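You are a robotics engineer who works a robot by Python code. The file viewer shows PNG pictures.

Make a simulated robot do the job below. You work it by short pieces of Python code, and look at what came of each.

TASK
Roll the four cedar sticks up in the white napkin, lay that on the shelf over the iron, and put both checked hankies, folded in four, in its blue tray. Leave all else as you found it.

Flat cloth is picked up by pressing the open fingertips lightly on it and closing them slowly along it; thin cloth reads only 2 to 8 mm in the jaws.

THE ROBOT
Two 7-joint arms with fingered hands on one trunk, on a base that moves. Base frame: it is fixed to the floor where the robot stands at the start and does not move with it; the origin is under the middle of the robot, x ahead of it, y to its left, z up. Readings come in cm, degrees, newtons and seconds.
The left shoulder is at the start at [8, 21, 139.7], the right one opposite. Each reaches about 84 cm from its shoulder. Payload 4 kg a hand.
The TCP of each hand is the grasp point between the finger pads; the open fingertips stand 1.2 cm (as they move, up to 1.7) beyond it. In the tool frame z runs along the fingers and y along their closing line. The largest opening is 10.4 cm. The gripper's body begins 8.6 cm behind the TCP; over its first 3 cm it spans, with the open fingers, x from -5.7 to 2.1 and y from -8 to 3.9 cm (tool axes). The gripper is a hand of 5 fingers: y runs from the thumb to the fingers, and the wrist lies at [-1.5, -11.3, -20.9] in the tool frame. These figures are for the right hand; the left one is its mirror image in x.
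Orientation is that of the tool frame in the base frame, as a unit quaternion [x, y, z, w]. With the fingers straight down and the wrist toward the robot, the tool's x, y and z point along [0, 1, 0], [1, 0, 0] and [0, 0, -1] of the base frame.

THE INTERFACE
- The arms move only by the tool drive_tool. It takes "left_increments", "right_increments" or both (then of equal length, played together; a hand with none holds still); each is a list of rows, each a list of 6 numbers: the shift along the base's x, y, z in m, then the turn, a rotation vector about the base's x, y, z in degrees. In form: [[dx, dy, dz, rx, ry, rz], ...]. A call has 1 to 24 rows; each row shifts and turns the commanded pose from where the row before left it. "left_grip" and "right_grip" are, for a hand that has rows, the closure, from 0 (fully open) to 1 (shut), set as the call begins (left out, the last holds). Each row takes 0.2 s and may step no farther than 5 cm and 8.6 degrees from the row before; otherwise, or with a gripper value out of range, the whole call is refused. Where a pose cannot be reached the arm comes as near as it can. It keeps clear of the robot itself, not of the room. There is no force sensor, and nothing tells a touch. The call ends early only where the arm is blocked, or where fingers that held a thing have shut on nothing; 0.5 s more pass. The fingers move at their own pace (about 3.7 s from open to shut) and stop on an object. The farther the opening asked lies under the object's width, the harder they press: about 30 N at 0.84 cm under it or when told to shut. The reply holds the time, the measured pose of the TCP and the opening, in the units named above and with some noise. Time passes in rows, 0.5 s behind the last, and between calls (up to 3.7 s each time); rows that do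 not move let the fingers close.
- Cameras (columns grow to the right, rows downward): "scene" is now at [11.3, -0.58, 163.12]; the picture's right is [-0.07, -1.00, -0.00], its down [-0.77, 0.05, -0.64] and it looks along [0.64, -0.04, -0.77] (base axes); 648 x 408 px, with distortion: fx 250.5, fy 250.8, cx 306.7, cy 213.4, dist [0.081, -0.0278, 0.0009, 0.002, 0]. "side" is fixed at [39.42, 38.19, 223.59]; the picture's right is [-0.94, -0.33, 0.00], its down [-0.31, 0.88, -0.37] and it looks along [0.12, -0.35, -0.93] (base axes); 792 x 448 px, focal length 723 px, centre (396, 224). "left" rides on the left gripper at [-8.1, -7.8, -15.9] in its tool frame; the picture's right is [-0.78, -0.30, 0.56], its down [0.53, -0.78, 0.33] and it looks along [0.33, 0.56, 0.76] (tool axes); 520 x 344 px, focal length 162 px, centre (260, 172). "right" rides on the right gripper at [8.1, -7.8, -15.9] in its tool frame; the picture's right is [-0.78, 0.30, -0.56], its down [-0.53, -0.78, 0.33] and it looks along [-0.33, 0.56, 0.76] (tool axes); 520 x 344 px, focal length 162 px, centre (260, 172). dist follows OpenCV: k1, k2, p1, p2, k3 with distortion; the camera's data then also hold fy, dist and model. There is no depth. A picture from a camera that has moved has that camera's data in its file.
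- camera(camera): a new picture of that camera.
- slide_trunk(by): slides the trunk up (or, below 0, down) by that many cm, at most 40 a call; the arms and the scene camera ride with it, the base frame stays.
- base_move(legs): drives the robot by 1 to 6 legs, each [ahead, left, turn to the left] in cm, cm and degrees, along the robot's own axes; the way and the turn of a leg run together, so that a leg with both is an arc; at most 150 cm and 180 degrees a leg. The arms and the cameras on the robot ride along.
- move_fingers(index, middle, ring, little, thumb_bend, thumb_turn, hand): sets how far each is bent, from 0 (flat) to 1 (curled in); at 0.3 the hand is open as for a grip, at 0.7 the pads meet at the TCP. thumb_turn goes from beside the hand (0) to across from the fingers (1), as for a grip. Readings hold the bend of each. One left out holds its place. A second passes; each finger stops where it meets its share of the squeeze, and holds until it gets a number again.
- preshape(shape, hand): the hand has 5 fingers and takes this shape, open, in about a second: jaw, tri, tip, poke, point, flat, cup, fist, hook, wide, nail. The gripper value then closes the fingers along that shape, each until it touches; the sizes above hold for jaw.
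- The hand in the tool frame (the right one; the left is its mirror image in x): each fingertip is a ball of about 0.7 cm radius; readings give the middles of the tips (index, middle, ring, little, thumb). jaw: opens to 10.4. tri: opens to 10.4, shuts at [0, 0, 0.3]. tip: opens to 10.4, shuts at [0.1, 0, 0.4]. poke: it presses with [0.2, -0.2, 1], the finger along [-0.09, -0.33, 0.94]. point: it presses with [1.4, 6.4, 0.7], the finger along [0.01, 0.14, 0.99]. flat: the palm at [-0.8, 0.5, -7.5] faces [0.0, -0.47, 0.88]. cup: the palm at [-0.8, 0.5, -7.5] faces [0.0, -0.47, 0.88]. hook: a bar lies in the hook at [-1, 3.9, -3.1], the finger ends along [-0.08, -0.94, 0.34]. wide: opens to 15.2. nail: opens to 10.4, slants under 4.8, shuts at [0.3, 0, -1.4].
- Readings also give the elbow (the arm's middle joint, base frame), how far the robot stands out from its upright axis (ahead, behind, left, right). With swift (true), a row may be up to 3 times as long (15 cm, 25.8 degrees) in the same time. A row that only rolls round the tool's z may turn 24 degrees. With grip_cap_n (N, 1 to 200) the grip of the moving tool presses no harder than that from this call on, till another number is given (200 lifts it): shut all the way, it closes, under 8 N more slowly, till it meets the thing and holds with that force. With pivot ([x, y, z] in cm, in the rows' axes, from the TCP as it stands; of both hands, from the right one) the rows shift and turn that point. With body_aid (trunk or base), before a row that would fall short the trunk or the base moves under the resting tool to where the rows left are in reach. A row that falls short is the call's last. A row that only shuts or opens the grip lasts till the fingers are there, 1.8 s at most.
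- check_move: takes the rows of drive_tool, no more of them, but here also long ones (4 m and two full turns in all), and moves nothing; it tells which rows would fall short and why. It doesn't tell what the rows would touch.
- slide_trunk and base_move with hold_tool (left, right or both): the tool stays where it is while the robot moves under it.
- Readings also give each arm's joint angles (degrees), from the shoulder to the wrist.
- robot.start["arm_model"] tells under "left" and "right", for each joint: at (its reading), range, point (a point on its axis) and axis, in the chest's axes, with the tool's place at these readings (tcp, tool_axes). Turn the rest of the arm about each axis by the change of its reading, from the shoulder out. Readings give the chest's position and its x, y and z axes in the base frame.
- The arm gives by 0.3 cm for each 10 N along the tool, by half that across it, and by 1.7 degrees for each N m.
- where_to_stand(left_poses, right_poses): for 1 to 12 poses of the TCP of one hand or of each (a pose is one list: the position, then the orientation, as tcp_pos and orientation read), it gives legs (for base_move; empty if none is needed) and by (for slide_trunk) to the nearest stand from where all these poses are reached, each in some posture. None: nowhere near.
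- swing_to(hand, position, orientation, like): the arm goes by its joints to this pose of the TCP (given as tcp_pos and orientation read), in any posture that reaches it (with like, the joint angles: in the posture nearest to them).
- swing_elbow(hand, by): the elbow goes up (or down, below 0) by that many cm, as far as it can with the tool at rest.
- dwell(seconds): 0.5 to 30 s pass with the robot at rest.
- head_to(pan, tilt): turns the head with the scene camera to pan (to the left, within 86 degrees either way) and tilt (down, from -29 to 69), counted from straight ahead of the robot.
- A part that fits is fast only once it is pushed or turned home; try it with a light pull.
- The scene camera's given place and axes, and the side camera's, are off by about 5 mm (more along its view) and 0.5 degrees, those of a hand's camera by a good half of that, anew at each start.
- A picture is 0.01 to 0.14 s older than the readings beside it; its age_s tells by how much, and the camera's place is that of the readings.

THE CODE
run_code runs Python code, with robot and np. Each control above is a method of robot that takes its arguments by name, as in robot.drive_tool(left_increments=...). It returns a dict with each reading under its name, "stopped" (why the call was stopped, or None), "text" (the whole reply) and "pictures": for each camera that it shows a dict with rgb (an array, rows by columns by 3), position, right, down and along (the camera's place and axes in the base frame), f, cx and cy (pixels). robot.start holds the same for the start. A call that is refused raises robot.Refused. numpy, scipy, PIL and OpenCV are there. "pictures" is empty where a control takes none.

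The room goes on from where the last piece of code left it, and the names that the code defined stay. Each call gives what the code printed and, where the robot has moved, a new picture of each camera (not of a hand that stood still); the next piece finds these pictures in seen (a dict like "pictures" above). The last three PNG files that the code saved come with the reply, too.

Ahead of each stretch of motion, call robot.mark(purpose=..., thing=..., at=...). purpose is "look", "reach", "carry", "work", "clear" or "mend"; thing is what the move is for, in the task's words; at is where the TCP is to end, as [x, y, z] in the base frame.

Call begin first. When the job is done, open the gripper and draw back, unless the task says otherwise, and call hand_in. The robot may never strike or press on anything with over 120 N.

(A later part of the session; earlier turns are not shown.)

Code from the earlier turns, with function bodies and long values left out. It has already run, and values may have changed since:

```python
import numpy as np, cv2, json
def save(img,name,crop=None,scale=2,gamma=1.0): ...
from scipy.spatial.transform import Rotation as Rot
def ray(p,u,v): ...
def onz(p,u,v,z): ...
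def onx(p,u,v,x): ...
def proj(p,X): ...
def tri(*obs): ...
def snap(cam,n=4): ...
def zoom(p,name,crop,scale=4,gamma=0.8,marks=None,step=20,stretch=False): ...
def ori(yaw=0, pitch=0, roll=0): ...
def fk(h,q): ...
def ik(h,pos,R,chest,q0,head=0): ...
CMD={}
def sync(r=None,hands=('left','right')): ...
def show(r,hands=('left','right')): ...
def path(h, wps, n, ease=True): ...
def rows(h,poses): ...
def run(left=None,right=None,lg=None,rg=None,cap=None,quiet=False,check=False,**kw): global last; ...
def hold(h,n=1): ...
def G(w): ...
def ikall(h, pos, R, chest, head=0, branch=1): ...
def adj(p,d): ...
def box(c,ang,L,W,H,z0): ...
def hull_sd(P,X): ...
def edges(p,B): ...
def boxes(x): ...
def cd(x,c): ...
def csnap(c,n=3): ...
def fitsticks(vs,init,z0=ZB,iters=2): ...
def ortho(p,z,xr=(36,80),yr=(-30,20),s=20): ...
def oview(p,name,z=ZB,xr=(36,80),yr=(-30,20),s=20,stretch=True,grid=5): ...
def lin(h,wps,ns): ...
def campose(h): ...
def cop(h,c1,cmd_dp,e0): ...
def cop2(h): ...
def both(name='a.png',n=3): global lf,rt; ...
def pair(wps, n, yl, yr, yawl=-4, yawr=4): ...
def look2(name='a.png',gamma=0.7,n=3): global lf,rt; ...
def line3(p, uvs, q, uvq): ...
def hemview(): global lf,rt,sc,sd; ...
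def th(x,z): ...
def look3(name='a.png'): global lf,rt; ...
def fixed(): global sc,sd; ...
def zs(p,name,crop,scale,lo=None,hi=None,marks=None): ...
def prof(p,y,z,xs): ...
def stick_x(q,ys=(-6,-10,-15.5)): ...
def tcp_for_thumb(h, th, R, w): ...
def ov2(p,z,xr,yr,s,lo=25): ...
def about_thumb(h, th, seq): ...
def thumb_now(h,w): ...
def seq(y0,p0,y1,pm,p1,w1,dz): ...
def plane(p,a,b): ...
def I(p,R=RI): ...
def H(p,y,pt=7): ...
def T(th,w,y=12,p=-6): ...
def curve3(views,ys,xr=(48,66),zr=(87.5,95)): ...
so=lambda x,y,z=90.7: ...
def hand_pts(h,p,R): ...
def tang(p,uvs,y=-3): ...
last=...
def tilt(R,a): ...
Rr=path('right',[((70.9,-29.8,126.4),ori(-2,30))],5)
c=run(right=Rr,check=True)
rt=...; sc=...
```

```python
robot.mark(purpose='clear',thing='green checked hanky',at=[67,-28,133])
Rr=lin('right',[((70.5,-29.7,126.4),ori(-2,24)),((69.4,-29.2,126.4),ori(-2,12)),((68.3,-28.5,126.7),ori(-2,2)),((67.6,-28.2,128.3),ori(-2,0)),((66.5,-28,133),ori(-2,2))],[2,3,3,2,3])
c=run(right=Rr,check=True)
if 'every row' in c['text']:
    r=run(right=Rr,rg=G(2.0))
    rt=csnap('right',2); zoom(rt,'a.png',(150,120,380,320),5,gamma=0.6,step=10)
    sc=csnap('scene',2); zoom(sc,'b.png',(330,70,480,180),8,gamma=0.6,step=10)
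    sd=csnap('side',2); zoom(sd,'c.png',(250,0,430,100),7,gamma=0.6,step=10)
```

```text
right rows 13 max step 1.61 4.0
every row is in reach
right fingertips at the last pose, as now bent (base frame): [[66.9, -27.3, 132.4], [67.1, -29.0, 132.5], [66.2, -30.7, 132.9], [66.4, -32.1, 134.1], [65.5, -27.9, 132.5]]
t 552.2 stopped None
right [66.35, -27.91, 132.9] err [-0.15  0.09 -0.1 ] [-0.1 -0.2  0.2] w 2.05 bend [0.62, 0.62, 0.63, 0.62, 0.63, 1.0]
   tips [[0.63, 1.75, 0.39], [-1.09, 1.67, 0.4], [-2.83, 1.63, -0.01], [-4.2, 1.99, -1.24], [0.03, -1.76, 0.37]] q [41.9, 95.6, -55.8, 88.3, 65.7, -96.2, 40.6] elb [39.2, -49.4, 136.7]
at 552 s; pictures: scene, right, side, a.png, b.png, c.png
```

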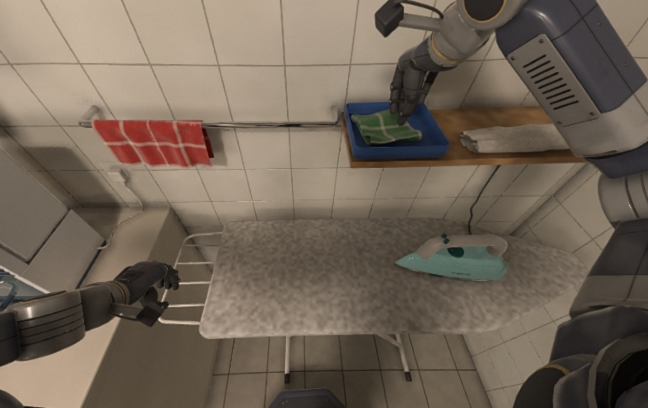

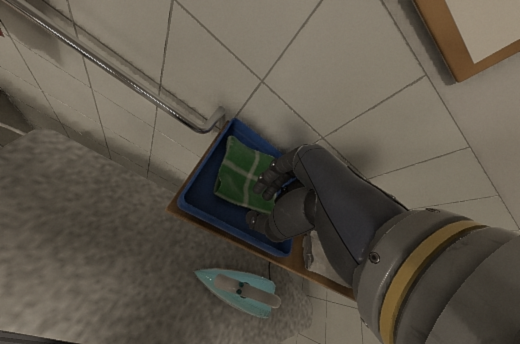

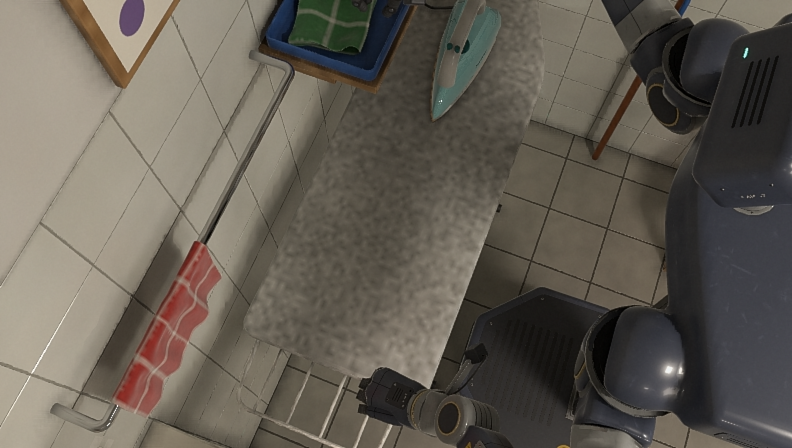

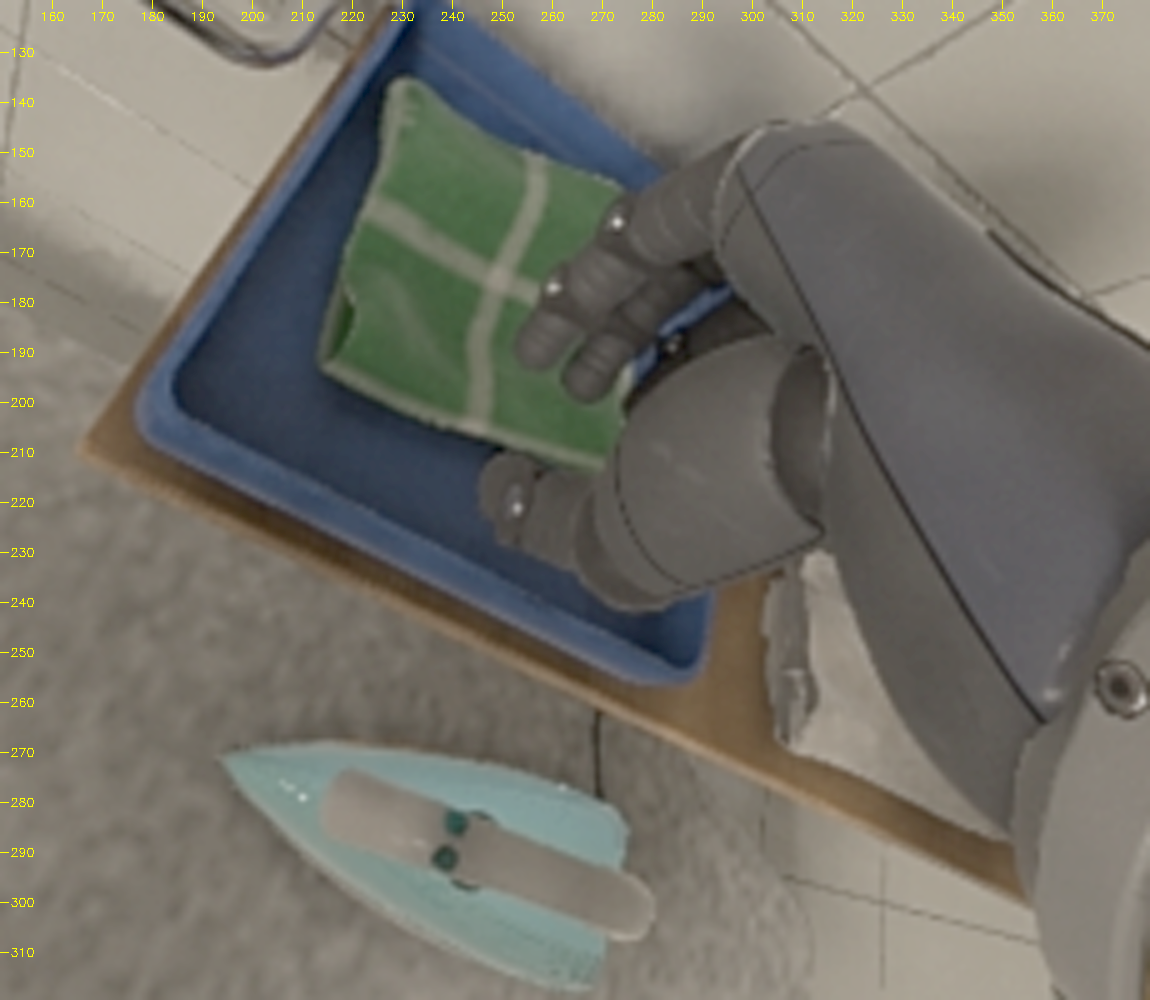

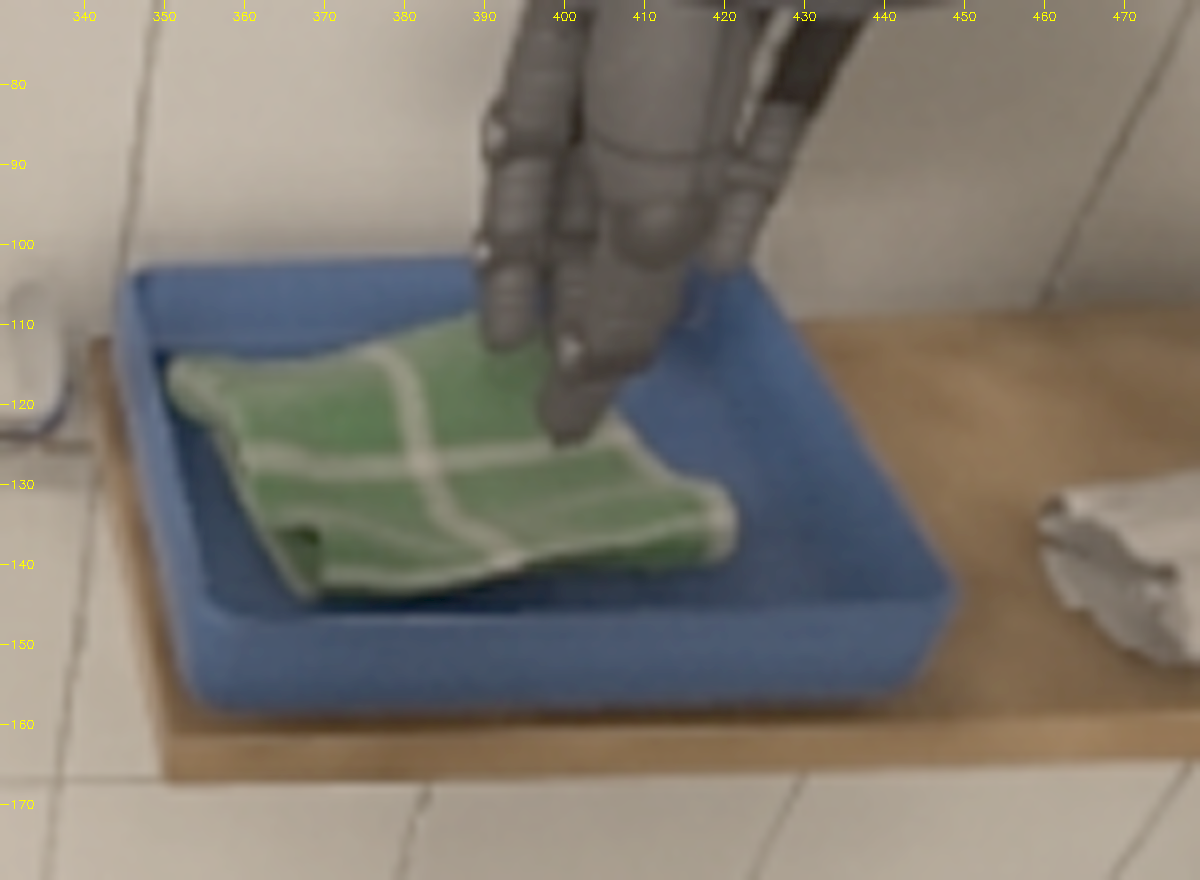

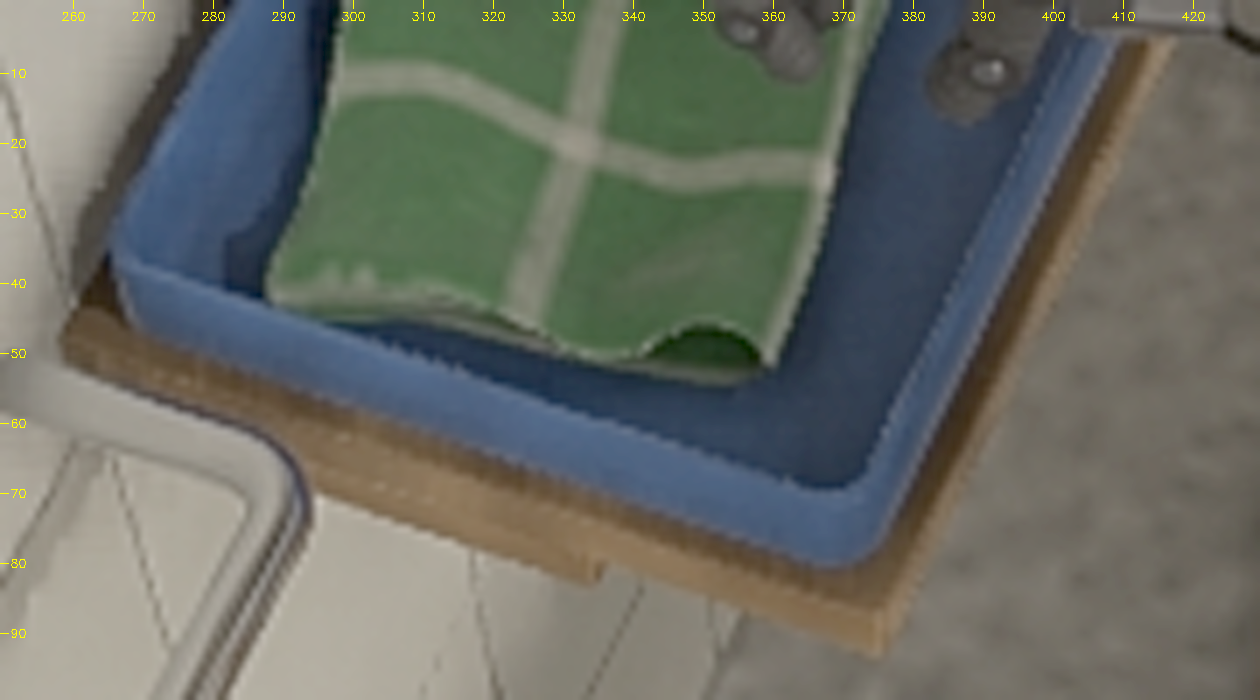

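```python
for nm,a,b,c_ in [('cross',(249,175),(382.5,127.5),(333,21)),('far mid',(256,150),(376,113),(297.5,11)),('near mid',(245,206),(393,139.5),(367,24.5)),('far left',(229,136),(351,115),(288,41)),('near left',(214,192),(368,144),(360,52)),('loop top',(220,182),(369,135),(351,46))]:
    print(nm,tri((rt,*a),(sc,*b),(sd,*c_)))
# red hanky
zoom(sc,'a.png',(70,95,240,180),8,gamma=0.7,step=10); zoom(sd,'b.png',(40,220,240,448),5,gamma=0.7,step=10)
ch=np.array(last['chest position']); print(ch,last['robot x, y, heading'],last['stands out'])
q0=[40,60,-70,70,30,-70,45]
for by in (-7,0,5,10):
    c_=(ch[0],by,ch[2]); print('base y',by)
    for nm,h,P,R in [('rail','right',(78.3,16.5,125),ori(5,15)),('rail','left',(79.1,35.3,125),ori(-8,3)),('up','right',(76,16.5,140),ori(5,18)),('up','left',(77,35.3,140),ori(-9,11)),
                     ('lay','right',(54,-8,90),ori(8,16)),('lay','left',(54,11,90),ori(-8,16)),('re','right',(57,12,89),ori(90,0)),
                     ('tray0','right',(78.5,-30,138),ori(-2,20)),('tray1','right',(69,-30,126.5),ori(-2,25))]:
        print('  ',nm,h,*ik(h,P,R,c_,q0))
```

```text
cross (array([ 74.2 , -28.74, 124.9 ]), [0.17, 0.16, 0.26])
far mid (array([ 80.23, -28.36, 125.24]), [0.18, 0.31, 0.18])
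near mid (array([ 68.42, -29.65, 125.35]), [0.19, 0.11, 0.24])
far left (array([ 79.26, -22.13, 125.47]), [0.1, 0.13, 0.11])
near left (array([ 67.91, -24.19, 125.04]), [0.24, 0.09, 0.21])
loop top (array([ 69.29, -24.19, 126.28]), [0.2, 0.18, 0.26])
[ 10.43  -6.96 134.92] [10.65, -6.98, -0.2] [62.0, 27.0, 57.0, 50.0]
base y -7
   rail right [-41.  96. -68.   5.  32. -58.  49.] 0.98 [ 42. -10. 137.] [ 61.  13. 142.]
   rail left [ 40.  87. -44.  37.  63. -76. -19.] 0.0 [ 40.  34. 132.] [ 67.  39. 145.]
   up right [-43. 109. -68.   5.  33. -67.  43.] 1.8 [ 40. -10. 144.] [ 58.  12. 155.]
   up left [ 41. 101. -37.  35.  66. -82. -19.] 0.0 [ 40.  35. 139.] [ 62.  39. 158.]
   lay right [  41.   34. -116.   95.  -23.  -64.   83.] 0.0 [ 30. -41. 111.] [ 38. -12. 107.]
   lay left [  86.   45. -133.  103.  -20.  -38.   70.] 0.0 [ 18.  36. 115.] [ 38.  15. 107.]
   re right [-18.  51. -57.  38.  72. -51. -55.] 0.0 [ 40. -23. 115.] [ 58.   1. 110.]
   tray0 right [ 33.  93. -51.  71.  48. -78.  29.] 0.0 [ 42. -46. 135.] [ 61. -31. 154.]
   tray1 right [ 50.  70. -60. 107.  34. -77.  41.] 0.0 [ 35. -51. 124.] [ 50. -31. 141.]
base y 0
   rail right [-23.  91. -66.  33.  31. -69.  52.] 0.0 [ 46. -11. 135.] [ 62.  14. 142.]
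   rail left [ 38.  85. -48.  49.  61. -77.  -7.] 0.0 [ 41.  41. 131.] [ 67.  39. 145.]
   up right [-28. 106. -64.  26.  35. -76.  44.] 0.0 [ 45.  -9. 143.] [ 59.  13. 156.]
   up left [ 39.  98. -40.  48.  64. -84.  -7.] 0.0 [ 40.  41. 138.] [ 62.  39. 158.]
   lay right [  59.   41. -128.  100.  -23.  -57.   84.] 0.0 [ 27. -39. 113.] [ 38. -12. 107.]
   lay left [  67.   43. -131.  102.  -23.  -52.   82.] 0.0 [ 25.  41. 114.] [ 38.  15. 107.]
   re right [ -2.  46. -64.  52.  71. -55. -55.] 0.0 [ 39. -22. 114.] [ 58.   1. 110.]
   tray0 right [ 40.  91. -48.  68.  52. -75.  19.] 0.0 [ 40. -41. 134.] [ 61. -31. 154.]
   tray1 right [ 60.  69. -58. 104.  41. -71.  30.] 0.0 [ 30. -46. 123.] [ 50. -31. 141.]
base y 5
   rail right [-13.  88. -65.  47.  31. -72.  52.] 0.0 [ 48. -11. 133.] [ 62.  14. 142.]
   rail left [ 35.  84. -51.  54.  59. -77.   1.] 0.0 [ 41.  45. 131.] [ 67.  39. 145.]
   up right [-16. 104. -62.  41.  37. -81.  45.] 0.0 [ 47. -10. 141.] [ 59.  13. 156.]
   up left [ 36.  98. -42.  54.  63. -84.   1.] 0.0 [ 41.  45. 138.] [ 62.  39. 158.]
   lay right [  72.   44. -132.  103.  -23.  -48.   80.] 0.0 [ 23. -37. 114.] [ 38. -12. 107.]
   lay left [  54.   39. -125.   99.  -23.  -60.   84.] 0.0 [ 29.  43. 112.] [ 38.  15. 107.]
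   re right [  9.  44. -67.  59.  71. -58. -57.] 0.0 [ 38. -21. 113.] [ 58.   1. 110.]
   tray0 right [ 44.  91. -46.  64.  55. -74.  12.] 0.0 [ 39. -38. 134.] [ 61. -31. 154.]
   tray1 right [ 65.  68. -56. 100.  47. -67.  21.] 0.0 [ 28. -41. 123.] [ 50. -31. 141.]
base y 10
   rail right [ -3.  86. -64.  57.  32. -74.  50.] 0.0 [ 48. -11. 132.] [ 62.  14. 142.]
   rail left [ 32.  84. -53.  58.  57. -78.   9.] 0.0 [ 43.  48. 131.] [ 67.  39. 145.]
   up right [ -6. 102. -59.  52.  39. -84.  44.] 0.0 [ 48.  -9. 140.] [ 59.  13. 156.]
   up left [ 33.  98. -44.  58.  61. -85.   8.] 0.0 [ 43.  48. 138.] [ 62.  39. 158.]
   lay right [  87.   45. -133.  103.  -19.  -38.   70.] 0.0 [ 18. -33. 115.] [ 38. -12. 107.]
   lay left [  40.   34. -116.   94.  -23.  -65.   83.] 0.0 [ 30.  44. 111.] [ 38.  15. 107.]
   re right [ 19.  42. -70.  63.  71. -62. -62.] 0.0 [ 36. -19. 112.] [ 58.   1. 110.]
   tray0 right [ 46.  91. -44.  58.  58. -72.   3.] 0.0 [ 38. -34. 134.] [ 61. -31. 154.]
   tray1 right [ 68.  67. -53.  94.  53. -65.  11.] 0.0 [ 27. -37. 122.] [ 50. -31. 141.]
at 552 s; pictures: a.png, b.png
```

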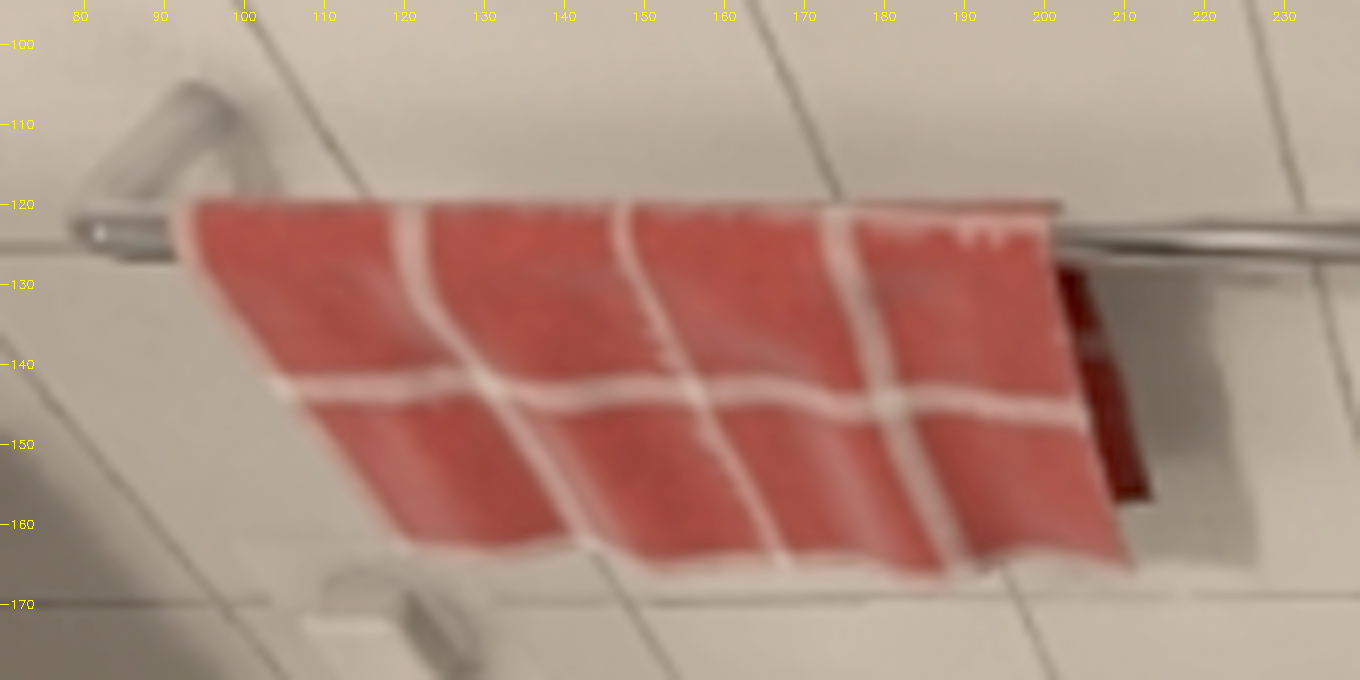

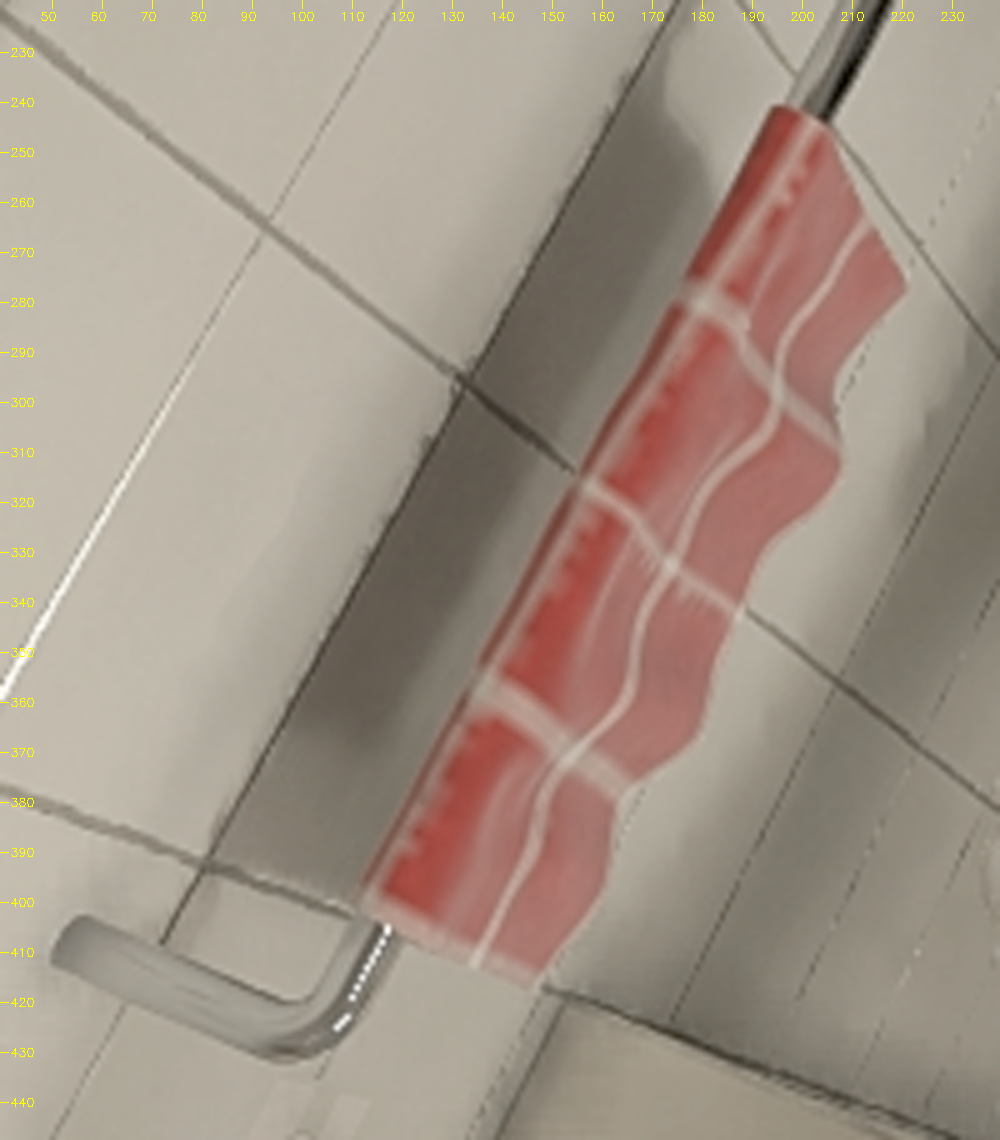

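```python
print('red R',tri((sd,200,242.5),(sc,201,121)),'red mid',tri((sd,157,317),(sc,147.5,120.5)),'red L',tri((sd,115,402),(sc,91.5,121)))
for uv in [(213,225),(113,414),(100,426),(70,414)]: print('rail',uv,onz(sd,*uv,125.05).round(1))
robot.mark(purpose='reach',thing='red checked hanky',at=[78.2,16.5,125])
p0={h:np.array(last[h+'_tcp_pos']) for h in CMD}
r=robot.base_move(legs=[[-0.3,11,0]]); last=r
print(r['robot x, y, heading'],r['chest position'],r['stopped'])
dh=r['robot x, y, heading'][2]+0.2
for h in CMD:
    CMD[h][0]=np.array(r[h+'_tcp_pos'])+np.array([0.1,0,0.08]); CMD[h][1]=Rot.from_euler('z',dh,degrees=True)*CMD[h][1]
show(r)
Rr=path('right',[((69,-4,133.5),ori(0,8)),((74,11,133),ori(3,13)),((77.7,16.7,130),ori(4,15))],[5,6,5])
L=path('left',[((54,34,118),ori(-8,4)),((69,35.2,131.5),ori(-9,6)),((78.5,35.6,130),ori(-9,6))],[5,6,5])
c=run(left=L,right=Rr,check=True)
if 'every row' in c['text']:
    r=run(left=L,right=Rr,lg=G(3.6),rg=G(3.6))
    lf=csnap('left',3); rt=csnap('right',3); sd=csnap('side',2); sc=csnap('scene',2)
    zoom(lf,'a.png',(160,40,520,300),4,gamma=0.7,step=10); zoom(rt,'b.png',(0,40,360,300),4,gamma=0.7,step=10)
```

```text
red R (array([ 77.84,  14.15, 125.83]), [0.22, 0.22]) red mid (array([ 78.59,  26.22, 125.87]), [0.01, 0.01]) red L (array([ 78.63,  38.38, 125.91]), [0.01, 0.01])
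rail (213, 225) [ 77.4  11.  125. ]
rail (113, 414) [ 78.5  39.8 125. ]
rail (100, 426) [ 79.4  41.8 125. ]
rail (70, 414) [ 83.8  41.7 125. ]
[9.98, 4.0, -0.5] [10.18, 4.18, 134.91] None
t 554.0 stopped None
left [45.65, 32.98, 102.79] err [-0.1   0.   -0.08] [0.1 0.1 0.2] w 2.59 bend [0.6, 0.6, 0.6, 0.6, 0.6, 1.0]
   tips [[-0.57, 1.94, 0.4], [1.14, 1.96, 0.37], [2.69, 2.02, 0.04], [4.31, 2.31, -1.28], [0.05, -2.11, 0.27]] q [87.7, 99.4, -131.0, 128.7, 19.1, -29.3, 76.5] elb [17.8, 54.3, 141.1]
right [66.11, -16.81, 132.93] err [-0.1   0.   -0.08] [-0.1 -0.2  0.4] w 2.05 bend [0.62, 0.62, 0.63, 0.62, 0.63, 1.0]
   tips [[0.63, 1.75, 0.39], [-1.09, 1.67, 0.4], [-2.83, 1.63, -0.01], [-4.2, 1.99, -1.24], [0.03, -1.76, 0.37]] q [41.8, 95.6, -55.8, 88.2, 65.7, -96.2, 40.6] elb [38.9, -38.4, 136.8]
left rows 16 max step 3.95 0.4
right rows 16 max step 2.92 1.29
every row is in reach
left fingertips at the last pose, as now bent (base frame): [[80.3, 34.6, 129.8], [80.5, 36.3, 129.8], [80.7, 37.9, 130.2], [81.2, 39.4, 131.4], [76.3, 35.8, 129.5]]
right fingertips at the last pose, as now bent (base frame): [[79.3, 17.2, 129.9], [79.4, 15.5, 129.9], [79.4, 13.8, 130.3], [79.5, 12.4, 131.6], [75.9, 16.4, 129.1]]
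t 559.1 stopped None
left [78.42, 35.54, 129.98] err [-0.08 -0.06 -0.02] [0.2 0.2 0.1] w 3.48 bend [0.56, 0.56, 0.56, 0.56, 0.57, 1.0]
   tips [[-0.54, 2.5, 0.4], [1.09, 2.47, 0.37], [2.68, 2.47, -0.03], [4.31, 2.82, -1.16], [0.04, -2.62, 0.24]] q [44.3, 99.1, -70.5, 55.7, 83.6, -68.4, 3.6] elb [38.1, 46.8, 139.0]
right [77.65, 16.5, 129.86] err [-0.05 -0.2  -0.14] [-0.2 -0.1  0.3] w 3.48 bend [0.56, 0.56, 0.56, 0.56, 0.57, 1.0]
   tips [[0.61, 2.44, 0.41], [-1.13, 2.49, 0.38], [-2.75, 2.58, 0.05], [-4.22, 2.85, -1.19], [0.04, -2.6, 0.28]] q [-14.6, 98.5, -75.3, 42.8, 43.6, -73.6, 53.2] elb [47.1, -11.7, 138.8]
at 559 s; pictures: scene, right, left, side, a.png, b.png
```

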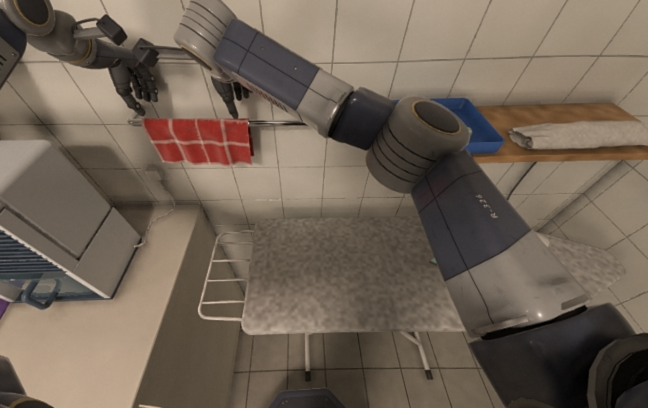

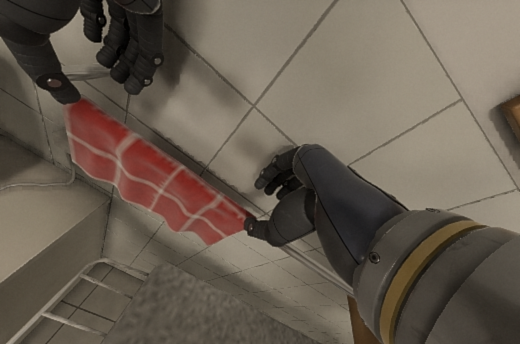

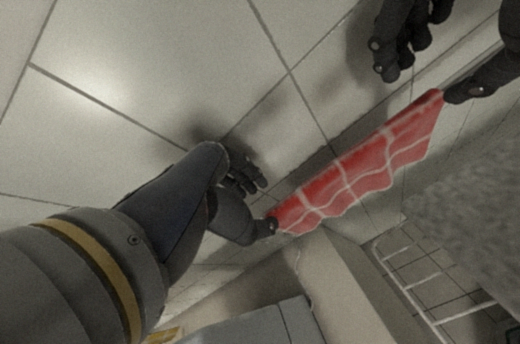

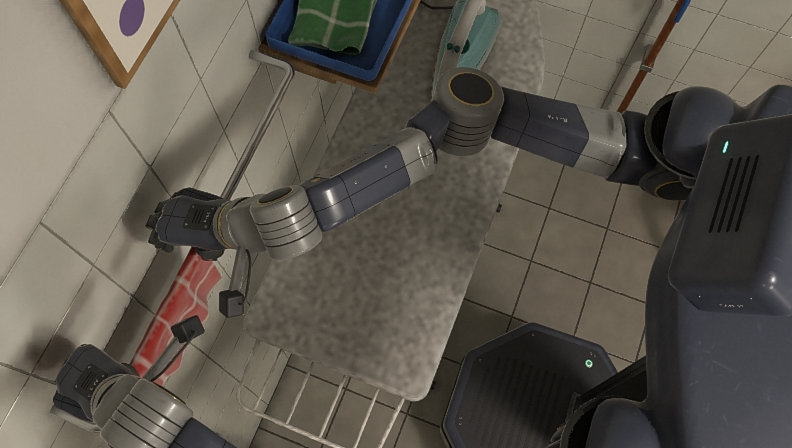

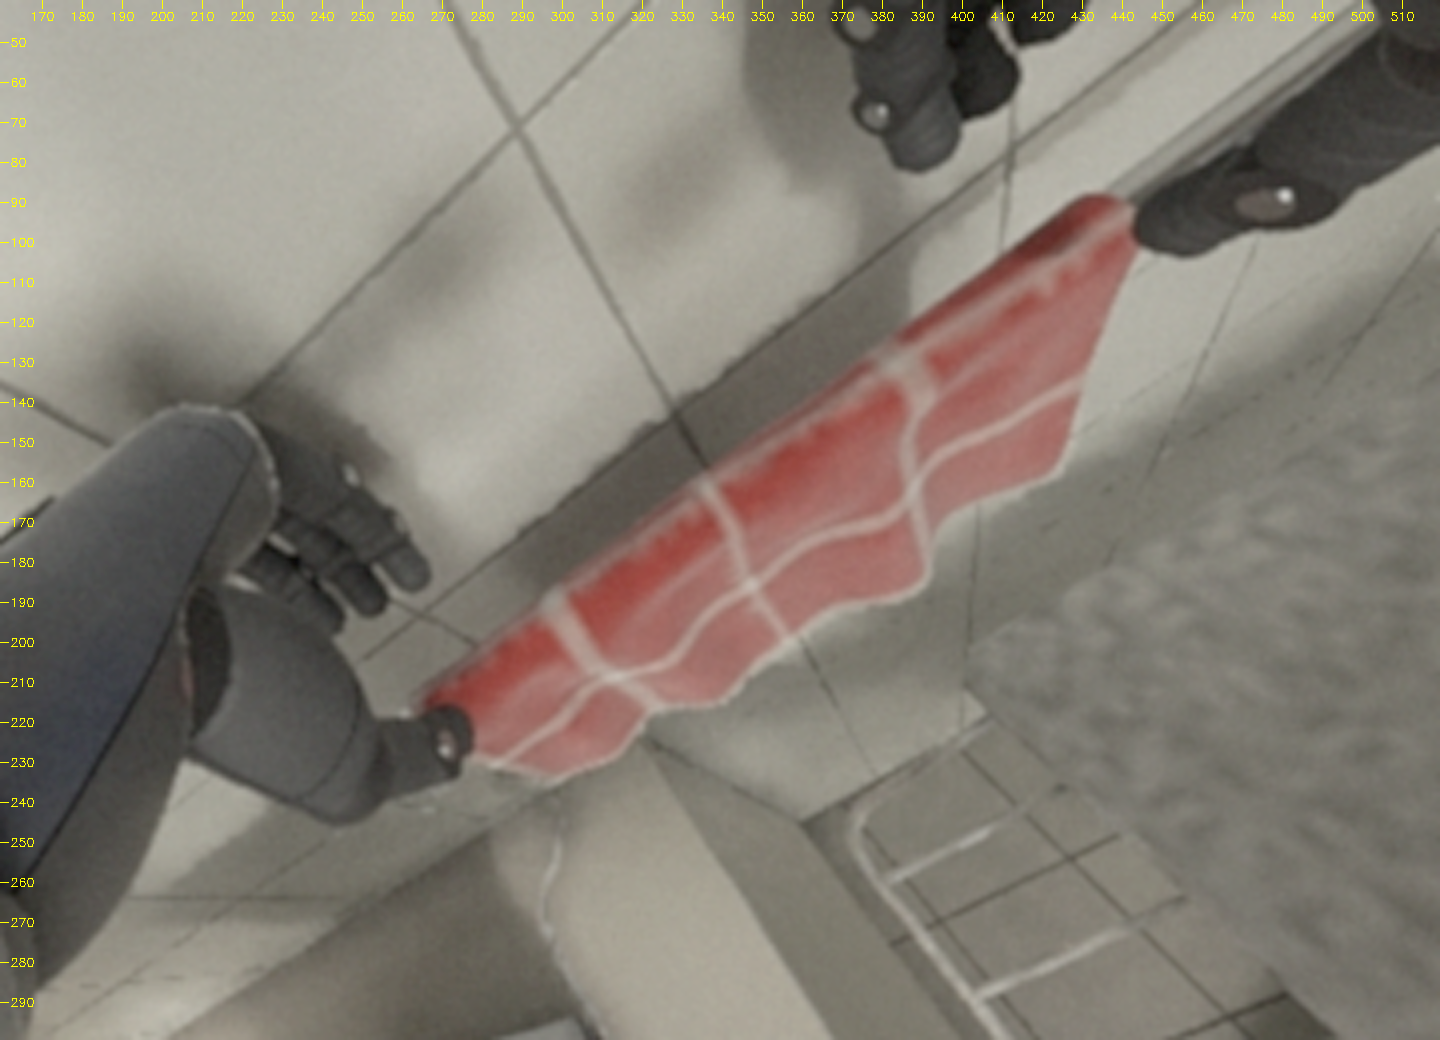

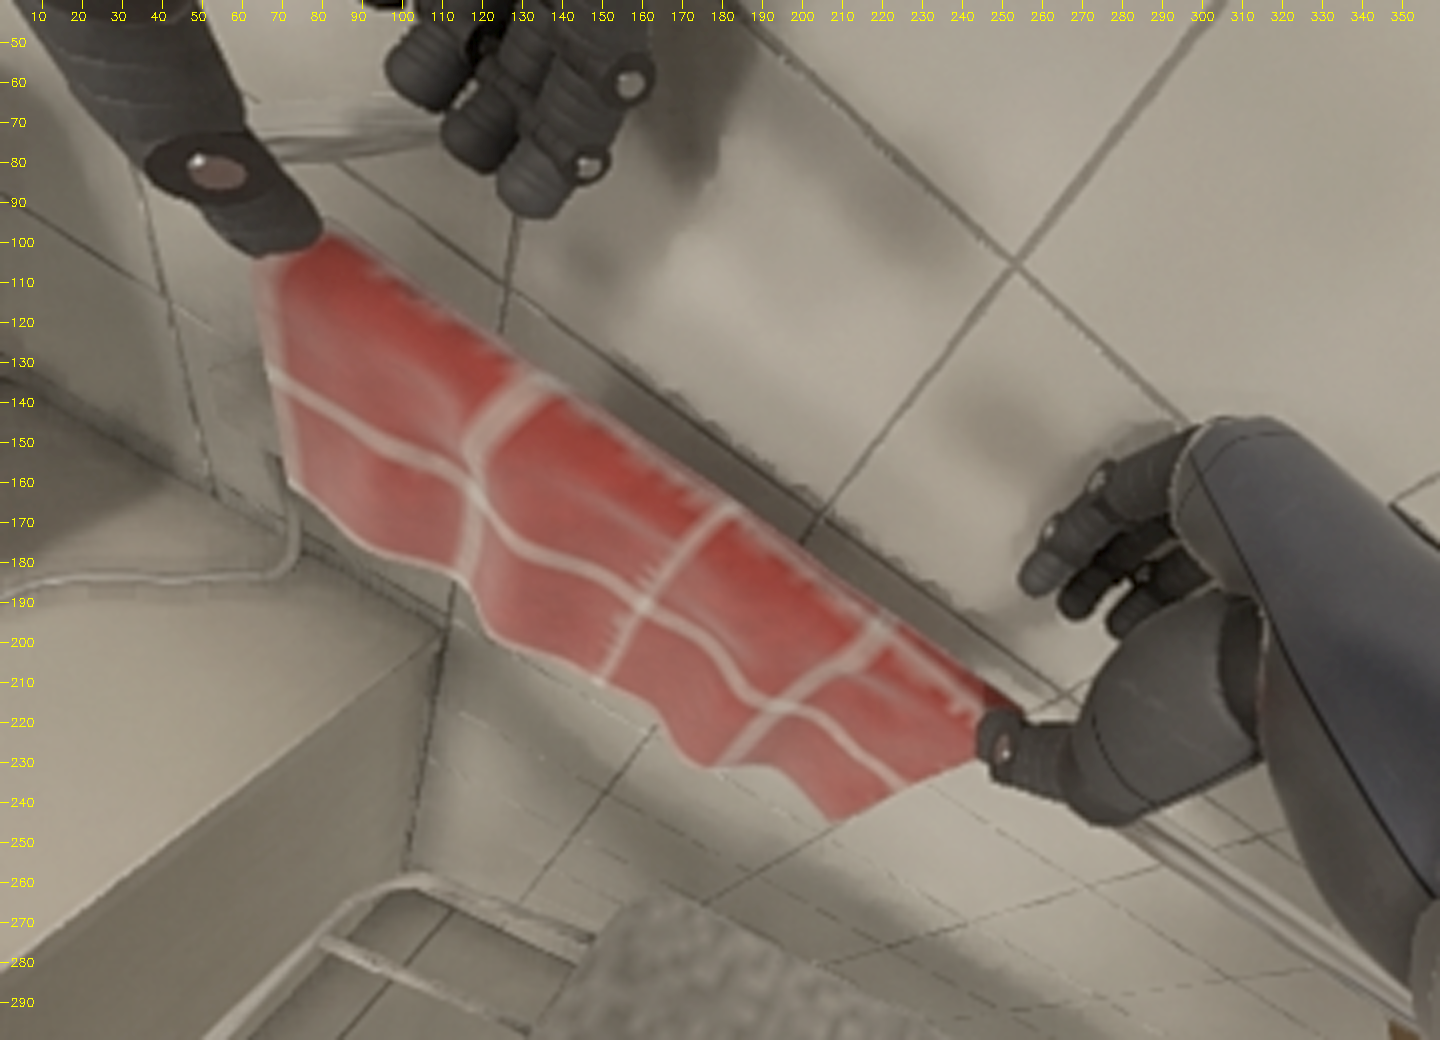

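```python
print('centre',tri((lf,336,161),(rt,182,167)))
print('line1',tri((lf,385,129),(rt,220,196)))
print('line3',tri((lf,297.5,190),(rt,134,135)))
for uv in [(262,215),(297,186),(335,157),(383,124),(430,89)]: print('L sil',onz(lf,*uv,125.5).round(2))
for uv in [(84,94),(135,130),(182,162),(220,189),(252,214)]: print('R sil',onz(rt,*uv,125.5).round(2))
print(lf['position'],rt['position'])
```

```text
centre (array([ 79.09,  25.95, 125.45]), [0.03, 0.03])
line1 (array([ 78.05,  20.06, 126.1 ]), [0.04, 0.04])
line3 (array([ 79.12,  32.11, 125.57]), [0.05, 0.05])
L sil [ 79.63  38.52 125.5 ]
L sil [ 79.75  31.84 125.5 ]
L sil [ 79.57  25.7  125.5 ]
L sil [ 79.    19.43 125.5 ]
L sil [ 78.79  14.01 125.5 ]
R sil [ 80.03  38.48 125.5 ]
R sil [ 79.82  32.6  125.5 ]
R sil [ 79.75  26.35 125.5 ]
R sil [ 79.52  20.37 125.5 ]
R sil [ 78.97  14.53 125.5 ]
[ 67.74531155  29.02510404 144.98749865] [ 65.14491848  23.68683765 143.35015475]
at 559 s; pictures: none, as the robot has not moved
```

```python
CMD['right'][0]=CMD['right'][0]+np.array([0,-0.2,-0.1])
Rr=path('right',[((78.3,16.5,127.3),ori(4,12)),((78.4,16.5,124.85),ori(4,11))],[3,4])
L=path('left',[((79.1,35.7,127.3),ori(-9,4)),((79.25,35.7,124.9),ori(-8,3))],[3,4])
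c=run(left=L,right=Rr,check=True)
if 'every row' in c['text']:
    r=run(left=L,right=Rr)
    r=run(left=hold('left',4),right=hold('right',4),lg=1,rg=1,cap=8)
    ok=all(0.9<(r[h+'_fingertips'][1][1]-r[h+'_fingertips'][4][1]-1.4)<2.2 for h in CMD)
    print(ok)
    if ok and not r['stopped']:
        robot.mark(purpose='carry',thing='red checked hanky',at=[78.5,16.5,128.2])
        xr_=np.clip(r['right_tcp_pos'][0],78.0,78.9); xl_=np.clip(r['left_tcp_pos'][0],78.8,79.7)
        Rr=lin('right',[((xr_,16.5,125.25),None),((xr_,16.5,127.5),None),((xr_,16.5,128.2),None)],[2,12,2])
        L=lin('left',[((xl_,35.7,125.3),None),((xl_,35.7,127.5),None),((xl_,35.7,128.2),None)],[2,12,2])
        r=run(left=L,right=Rr,lg=1,rg=1,cap=8)
    both('a.png',n=1)
```

```text
left rows 7 max step 1.03 0.67
right rows 7 max step 0.98 1.0
every row is in reach
left fingertips at the last pose, as now bent (base frame): [[81.5, 34.7, 124.6], [81.7, 36.4, 124.6], [81.9, 38.0, 125.0], [82.4, 39.5, 126.2], [76.5, 36.0, 124.5]]
right fingertips at the last pose, as now bent (base frame): [[80.7, 17.3, 124.9], [80.9, 15.6, 124.9], [81.0, 13.9, 125.3], [81.1, 12.5, 126.5], [75.8, 16.3, 124.0]]
t 561.7 stopped None
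left [79.2, 35.61, 124.82] err [-0.05 -0.09 -0.08] [-0.   0.3  0.1] w 3.48 bend [0.56, 0.56, 0.56, 0.56, 0.57, 1.0]
   tips [[-0.54, 2.5, 0.4], [1.09, 2.47, 0.37], [2.68, 2.47, -0.03], [4.31, 2.82, -1.16], [0.04, -2.62, 0.24]] q [42.5, 95.2, -74.1, 53.9, 82.1, -66.1, 3.9] elb [38.9, 46.4, 137.1]
right [78.34, 16.51, 124.83] err [-0.06  0.01 -0.02] [ 0.  -0.3  0.3] w 3.48 bend [0.56, 0.56, 0.56, 0.56, 0.57, 1.0]
   tips [[0.61, 2.44, 0.41], [-1.13, 2.49, 0.38], [-2.75, 2.58, 0.05], [-4.22, 2.85, -1.19], [0.04, -2.6, 0.28]] q [-15.5, 93.9, -74.7, 39.4, 43.4, -70.9, 52.0] elb [47.2, -11.1, 136.4]
t 564.2 stopped None
left [79.32, 35.57, 124.82] err [ 0.07 -0.13 -0.08] [-0.1  0.4 -0.1] w 0.19 bend [0.66, 0.68, 0.69, 0.71, 0.69, 1.0]
   tips [[-0.57, 0.96, 0.52], [1.1, 0.8, 0.46], [2.91, 0.62, 0.19], [4.3, 0.32, -1.19], [0.09, -1.64, 0.34]] q [42.8, 95.2, -73.9, 54.3, 82.2, -66.2, 3.9] elb [38.8, 46.5, 137.1]
right [78.69, 16.43, 124.87] err [ 0.29 -0.07  0.02] [ 0.  -0.5  0.1] w 0.0 bend [0.62, 0.68, 0.7, 0.72, 0.69, 1.0]
   tips [[0.79, 0.99, 0.59], [-1.07, 0.69, 0.56], [-2.79, 0.73, 0.12], [-4.16, 0.16, -1.26], [0.07, -1.75, 0.42]] q [-15.5, 94.0, -74.7, 39.3, 43.2, -70.9, 52.1] elb [47.2, -11.1, 136.5]
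True
t 568.0 stopped None
left [79.22, 35.61, 128.15] err [-0.1  -0.09 -0.05] [-0.   0.3  0.1] w 0.0 bend [0.7, 0.71, 0.72, 0.72, 0.7, 1.0]
   tips [[-0.61, 0.58, 0.35], [1.1, 0.17, 0.4], [2.81, 0.12, -0.11], [4.34, 0.13, -1.24], [-0.07, -0.68, 0.23]] q [41.1, 98.3, -71.8, 50.9, 83.2, -69.5, 2.6] elb [39.3, 45.7, 138.7]
right [78.56, 16.49, 128.17] err [-0.13 -0.01 -0.03] [ 0.1 -0.2  0.3] w 0.0 bend [0.7, 0.71, 0.71, 0.72, 0.68, 1.0]
   tips [[0.62, 0.43, 0.46], [-1.07, 0.24, 0.39], [-2.68, 0.36, -0.01], [-4.16, 0.16, -1.26], [-0.01, -1.08, 0.27]] q [-17.1, 97.9, -74.8, 35.4, 46.4, -72.0, 48.9] elb [46.9, -10.4, 138.5]
at 569 s; pictures: scene, right, left, side, a.png
```

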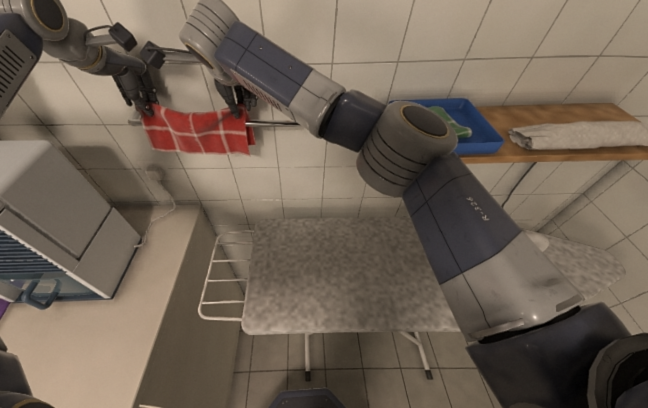

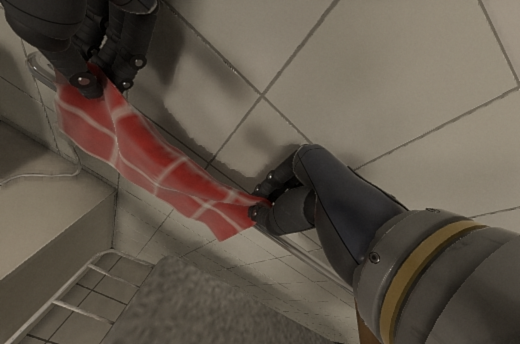

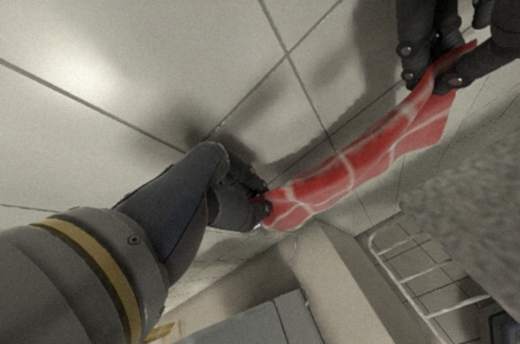

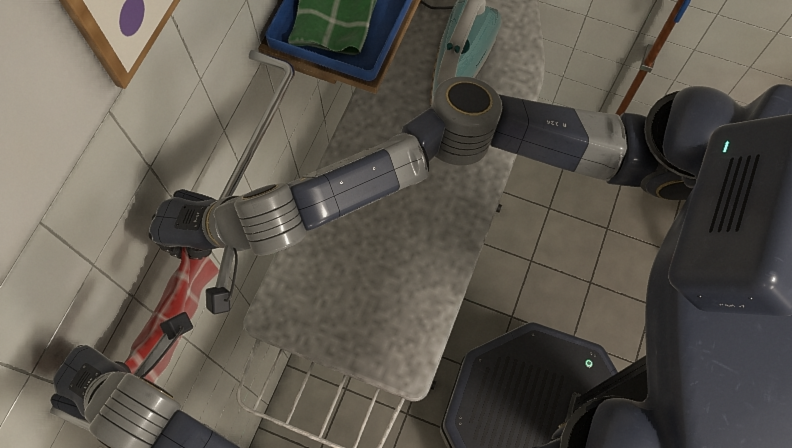

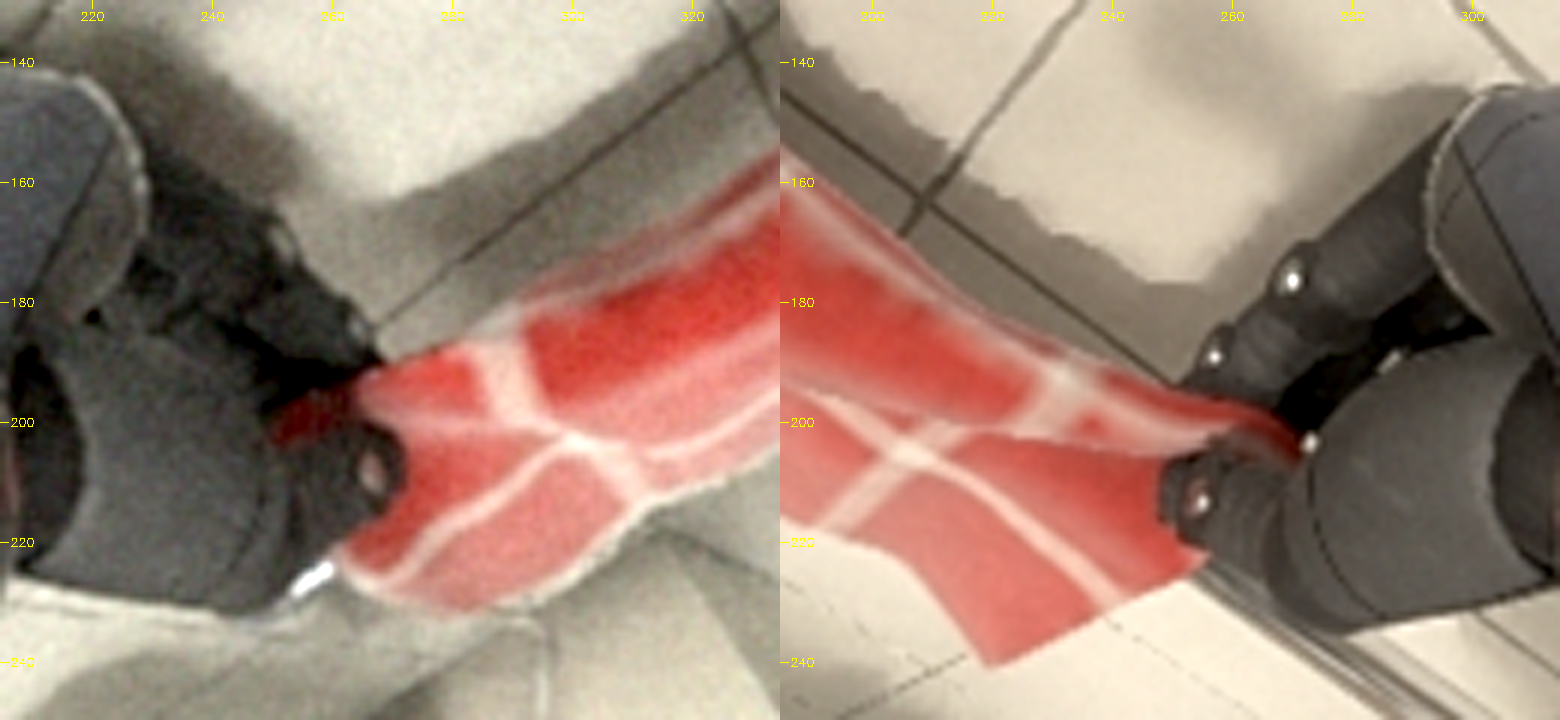

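```python
robot.mark(purpose='carry',thing='red checked hanky',at=[51.5,-9.5,90])
Rr=path('right',[((78.3,16.4,133),ori(4,14)),((76.6,16,139.8),ori(5,18)),((70.5,12,140.5),ori(7,19)),((66.5,4,133),ori(8,19)),((65.3,-6,117),ori(8,17))],[4,4,4,5,6])
L=path('left',[((79,35.7,133),ori(-8,7)),((77.3,35.3,139.8),ori(-9,11)),((71,31.3,140.5),ori(-9,13)),((66.7,23.3,133),ori(-8,14)),((65.3,13.3,117),ori(-8,14))],[4,4,4,5,6])
c=run(left=L,right=Rr,check=True)
if 'every row' in c['text']:
    r=run(left=L,right=Rr,lg=1,rg=1,cap=10,quiet=True)
    if not r['stopped']:
        Rr=path('right',[((65.3,-9,108),None),((65.3,-9.5,103.5),None)],[3,3])
        L=path('left',[((65.3,10.3,108),None),((65.3,9.8,103.5),None)],[3,3])
        r=run(left=L,right=Rr)
    look3('a.png')
```

```text
left rows 23 max step 3.64 1.03
right rows 23 max step 3.64 1.03
every row is in reach
left fingertips at the last pose, as now bent (base frame): [[65.7, 12.5, 116.7], [65.6, 14.3, 116.6], [65.6, 16.0, 117.1], [65.6, 17.5, 118.2], [64.5, 13.2, 116.6]]
right fingertips at the last pose, as now bent (base frame): [[65.6, -5.3, 116.7], [65.6, -7.0, 116.7], [65.9, -8.6, 117.1], [65.6, -10.2, 118.2], [64.2, -6.1, 116.4]]
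t 576.9 stopped None
left [65.19, 9.67, 103.51] err [-0.11 -0.13  0.01] [-0.  -0.   0.2] w 0.0 bend [0.7, 0.71, 0.72, 0.72, 0.7, 1.0]
   tips [[-0.6, 0.52, 0.41], [1.1, 0.17, 0.4], [2.81, 0.12, -0.11], [4.34, 0.13, -1.24], [-0.07, -0.68, 0.23]] q [35.2, 59.2, -94.5, 98.9, 13.0, -65.5, 67.4] elb [38.0, 41.3, 119.8]
right [65.17, -9.46, 103.5] err [-0.13  0.04  0.  ] [-0.2 -0.1  0.3] w 0.0 bend [0.7, 0.71, 0.71, 0.72, 0.7, 1.0]
   tips [[0.63, 0.03, 0.37], [-1.13, 0.13, 0.38], [-2.68, 0.36, -0.01], [-4.16, 0.16, -1.26], [-0.23, -1.12, 0.35]] q [51.3, 60.8, -101.0, 103.5, 12.1, -54.7, 63.9] elb [32.6, -39.1, 120.7]
at 577 s; pictures: scene, right, left, side, a.png
```

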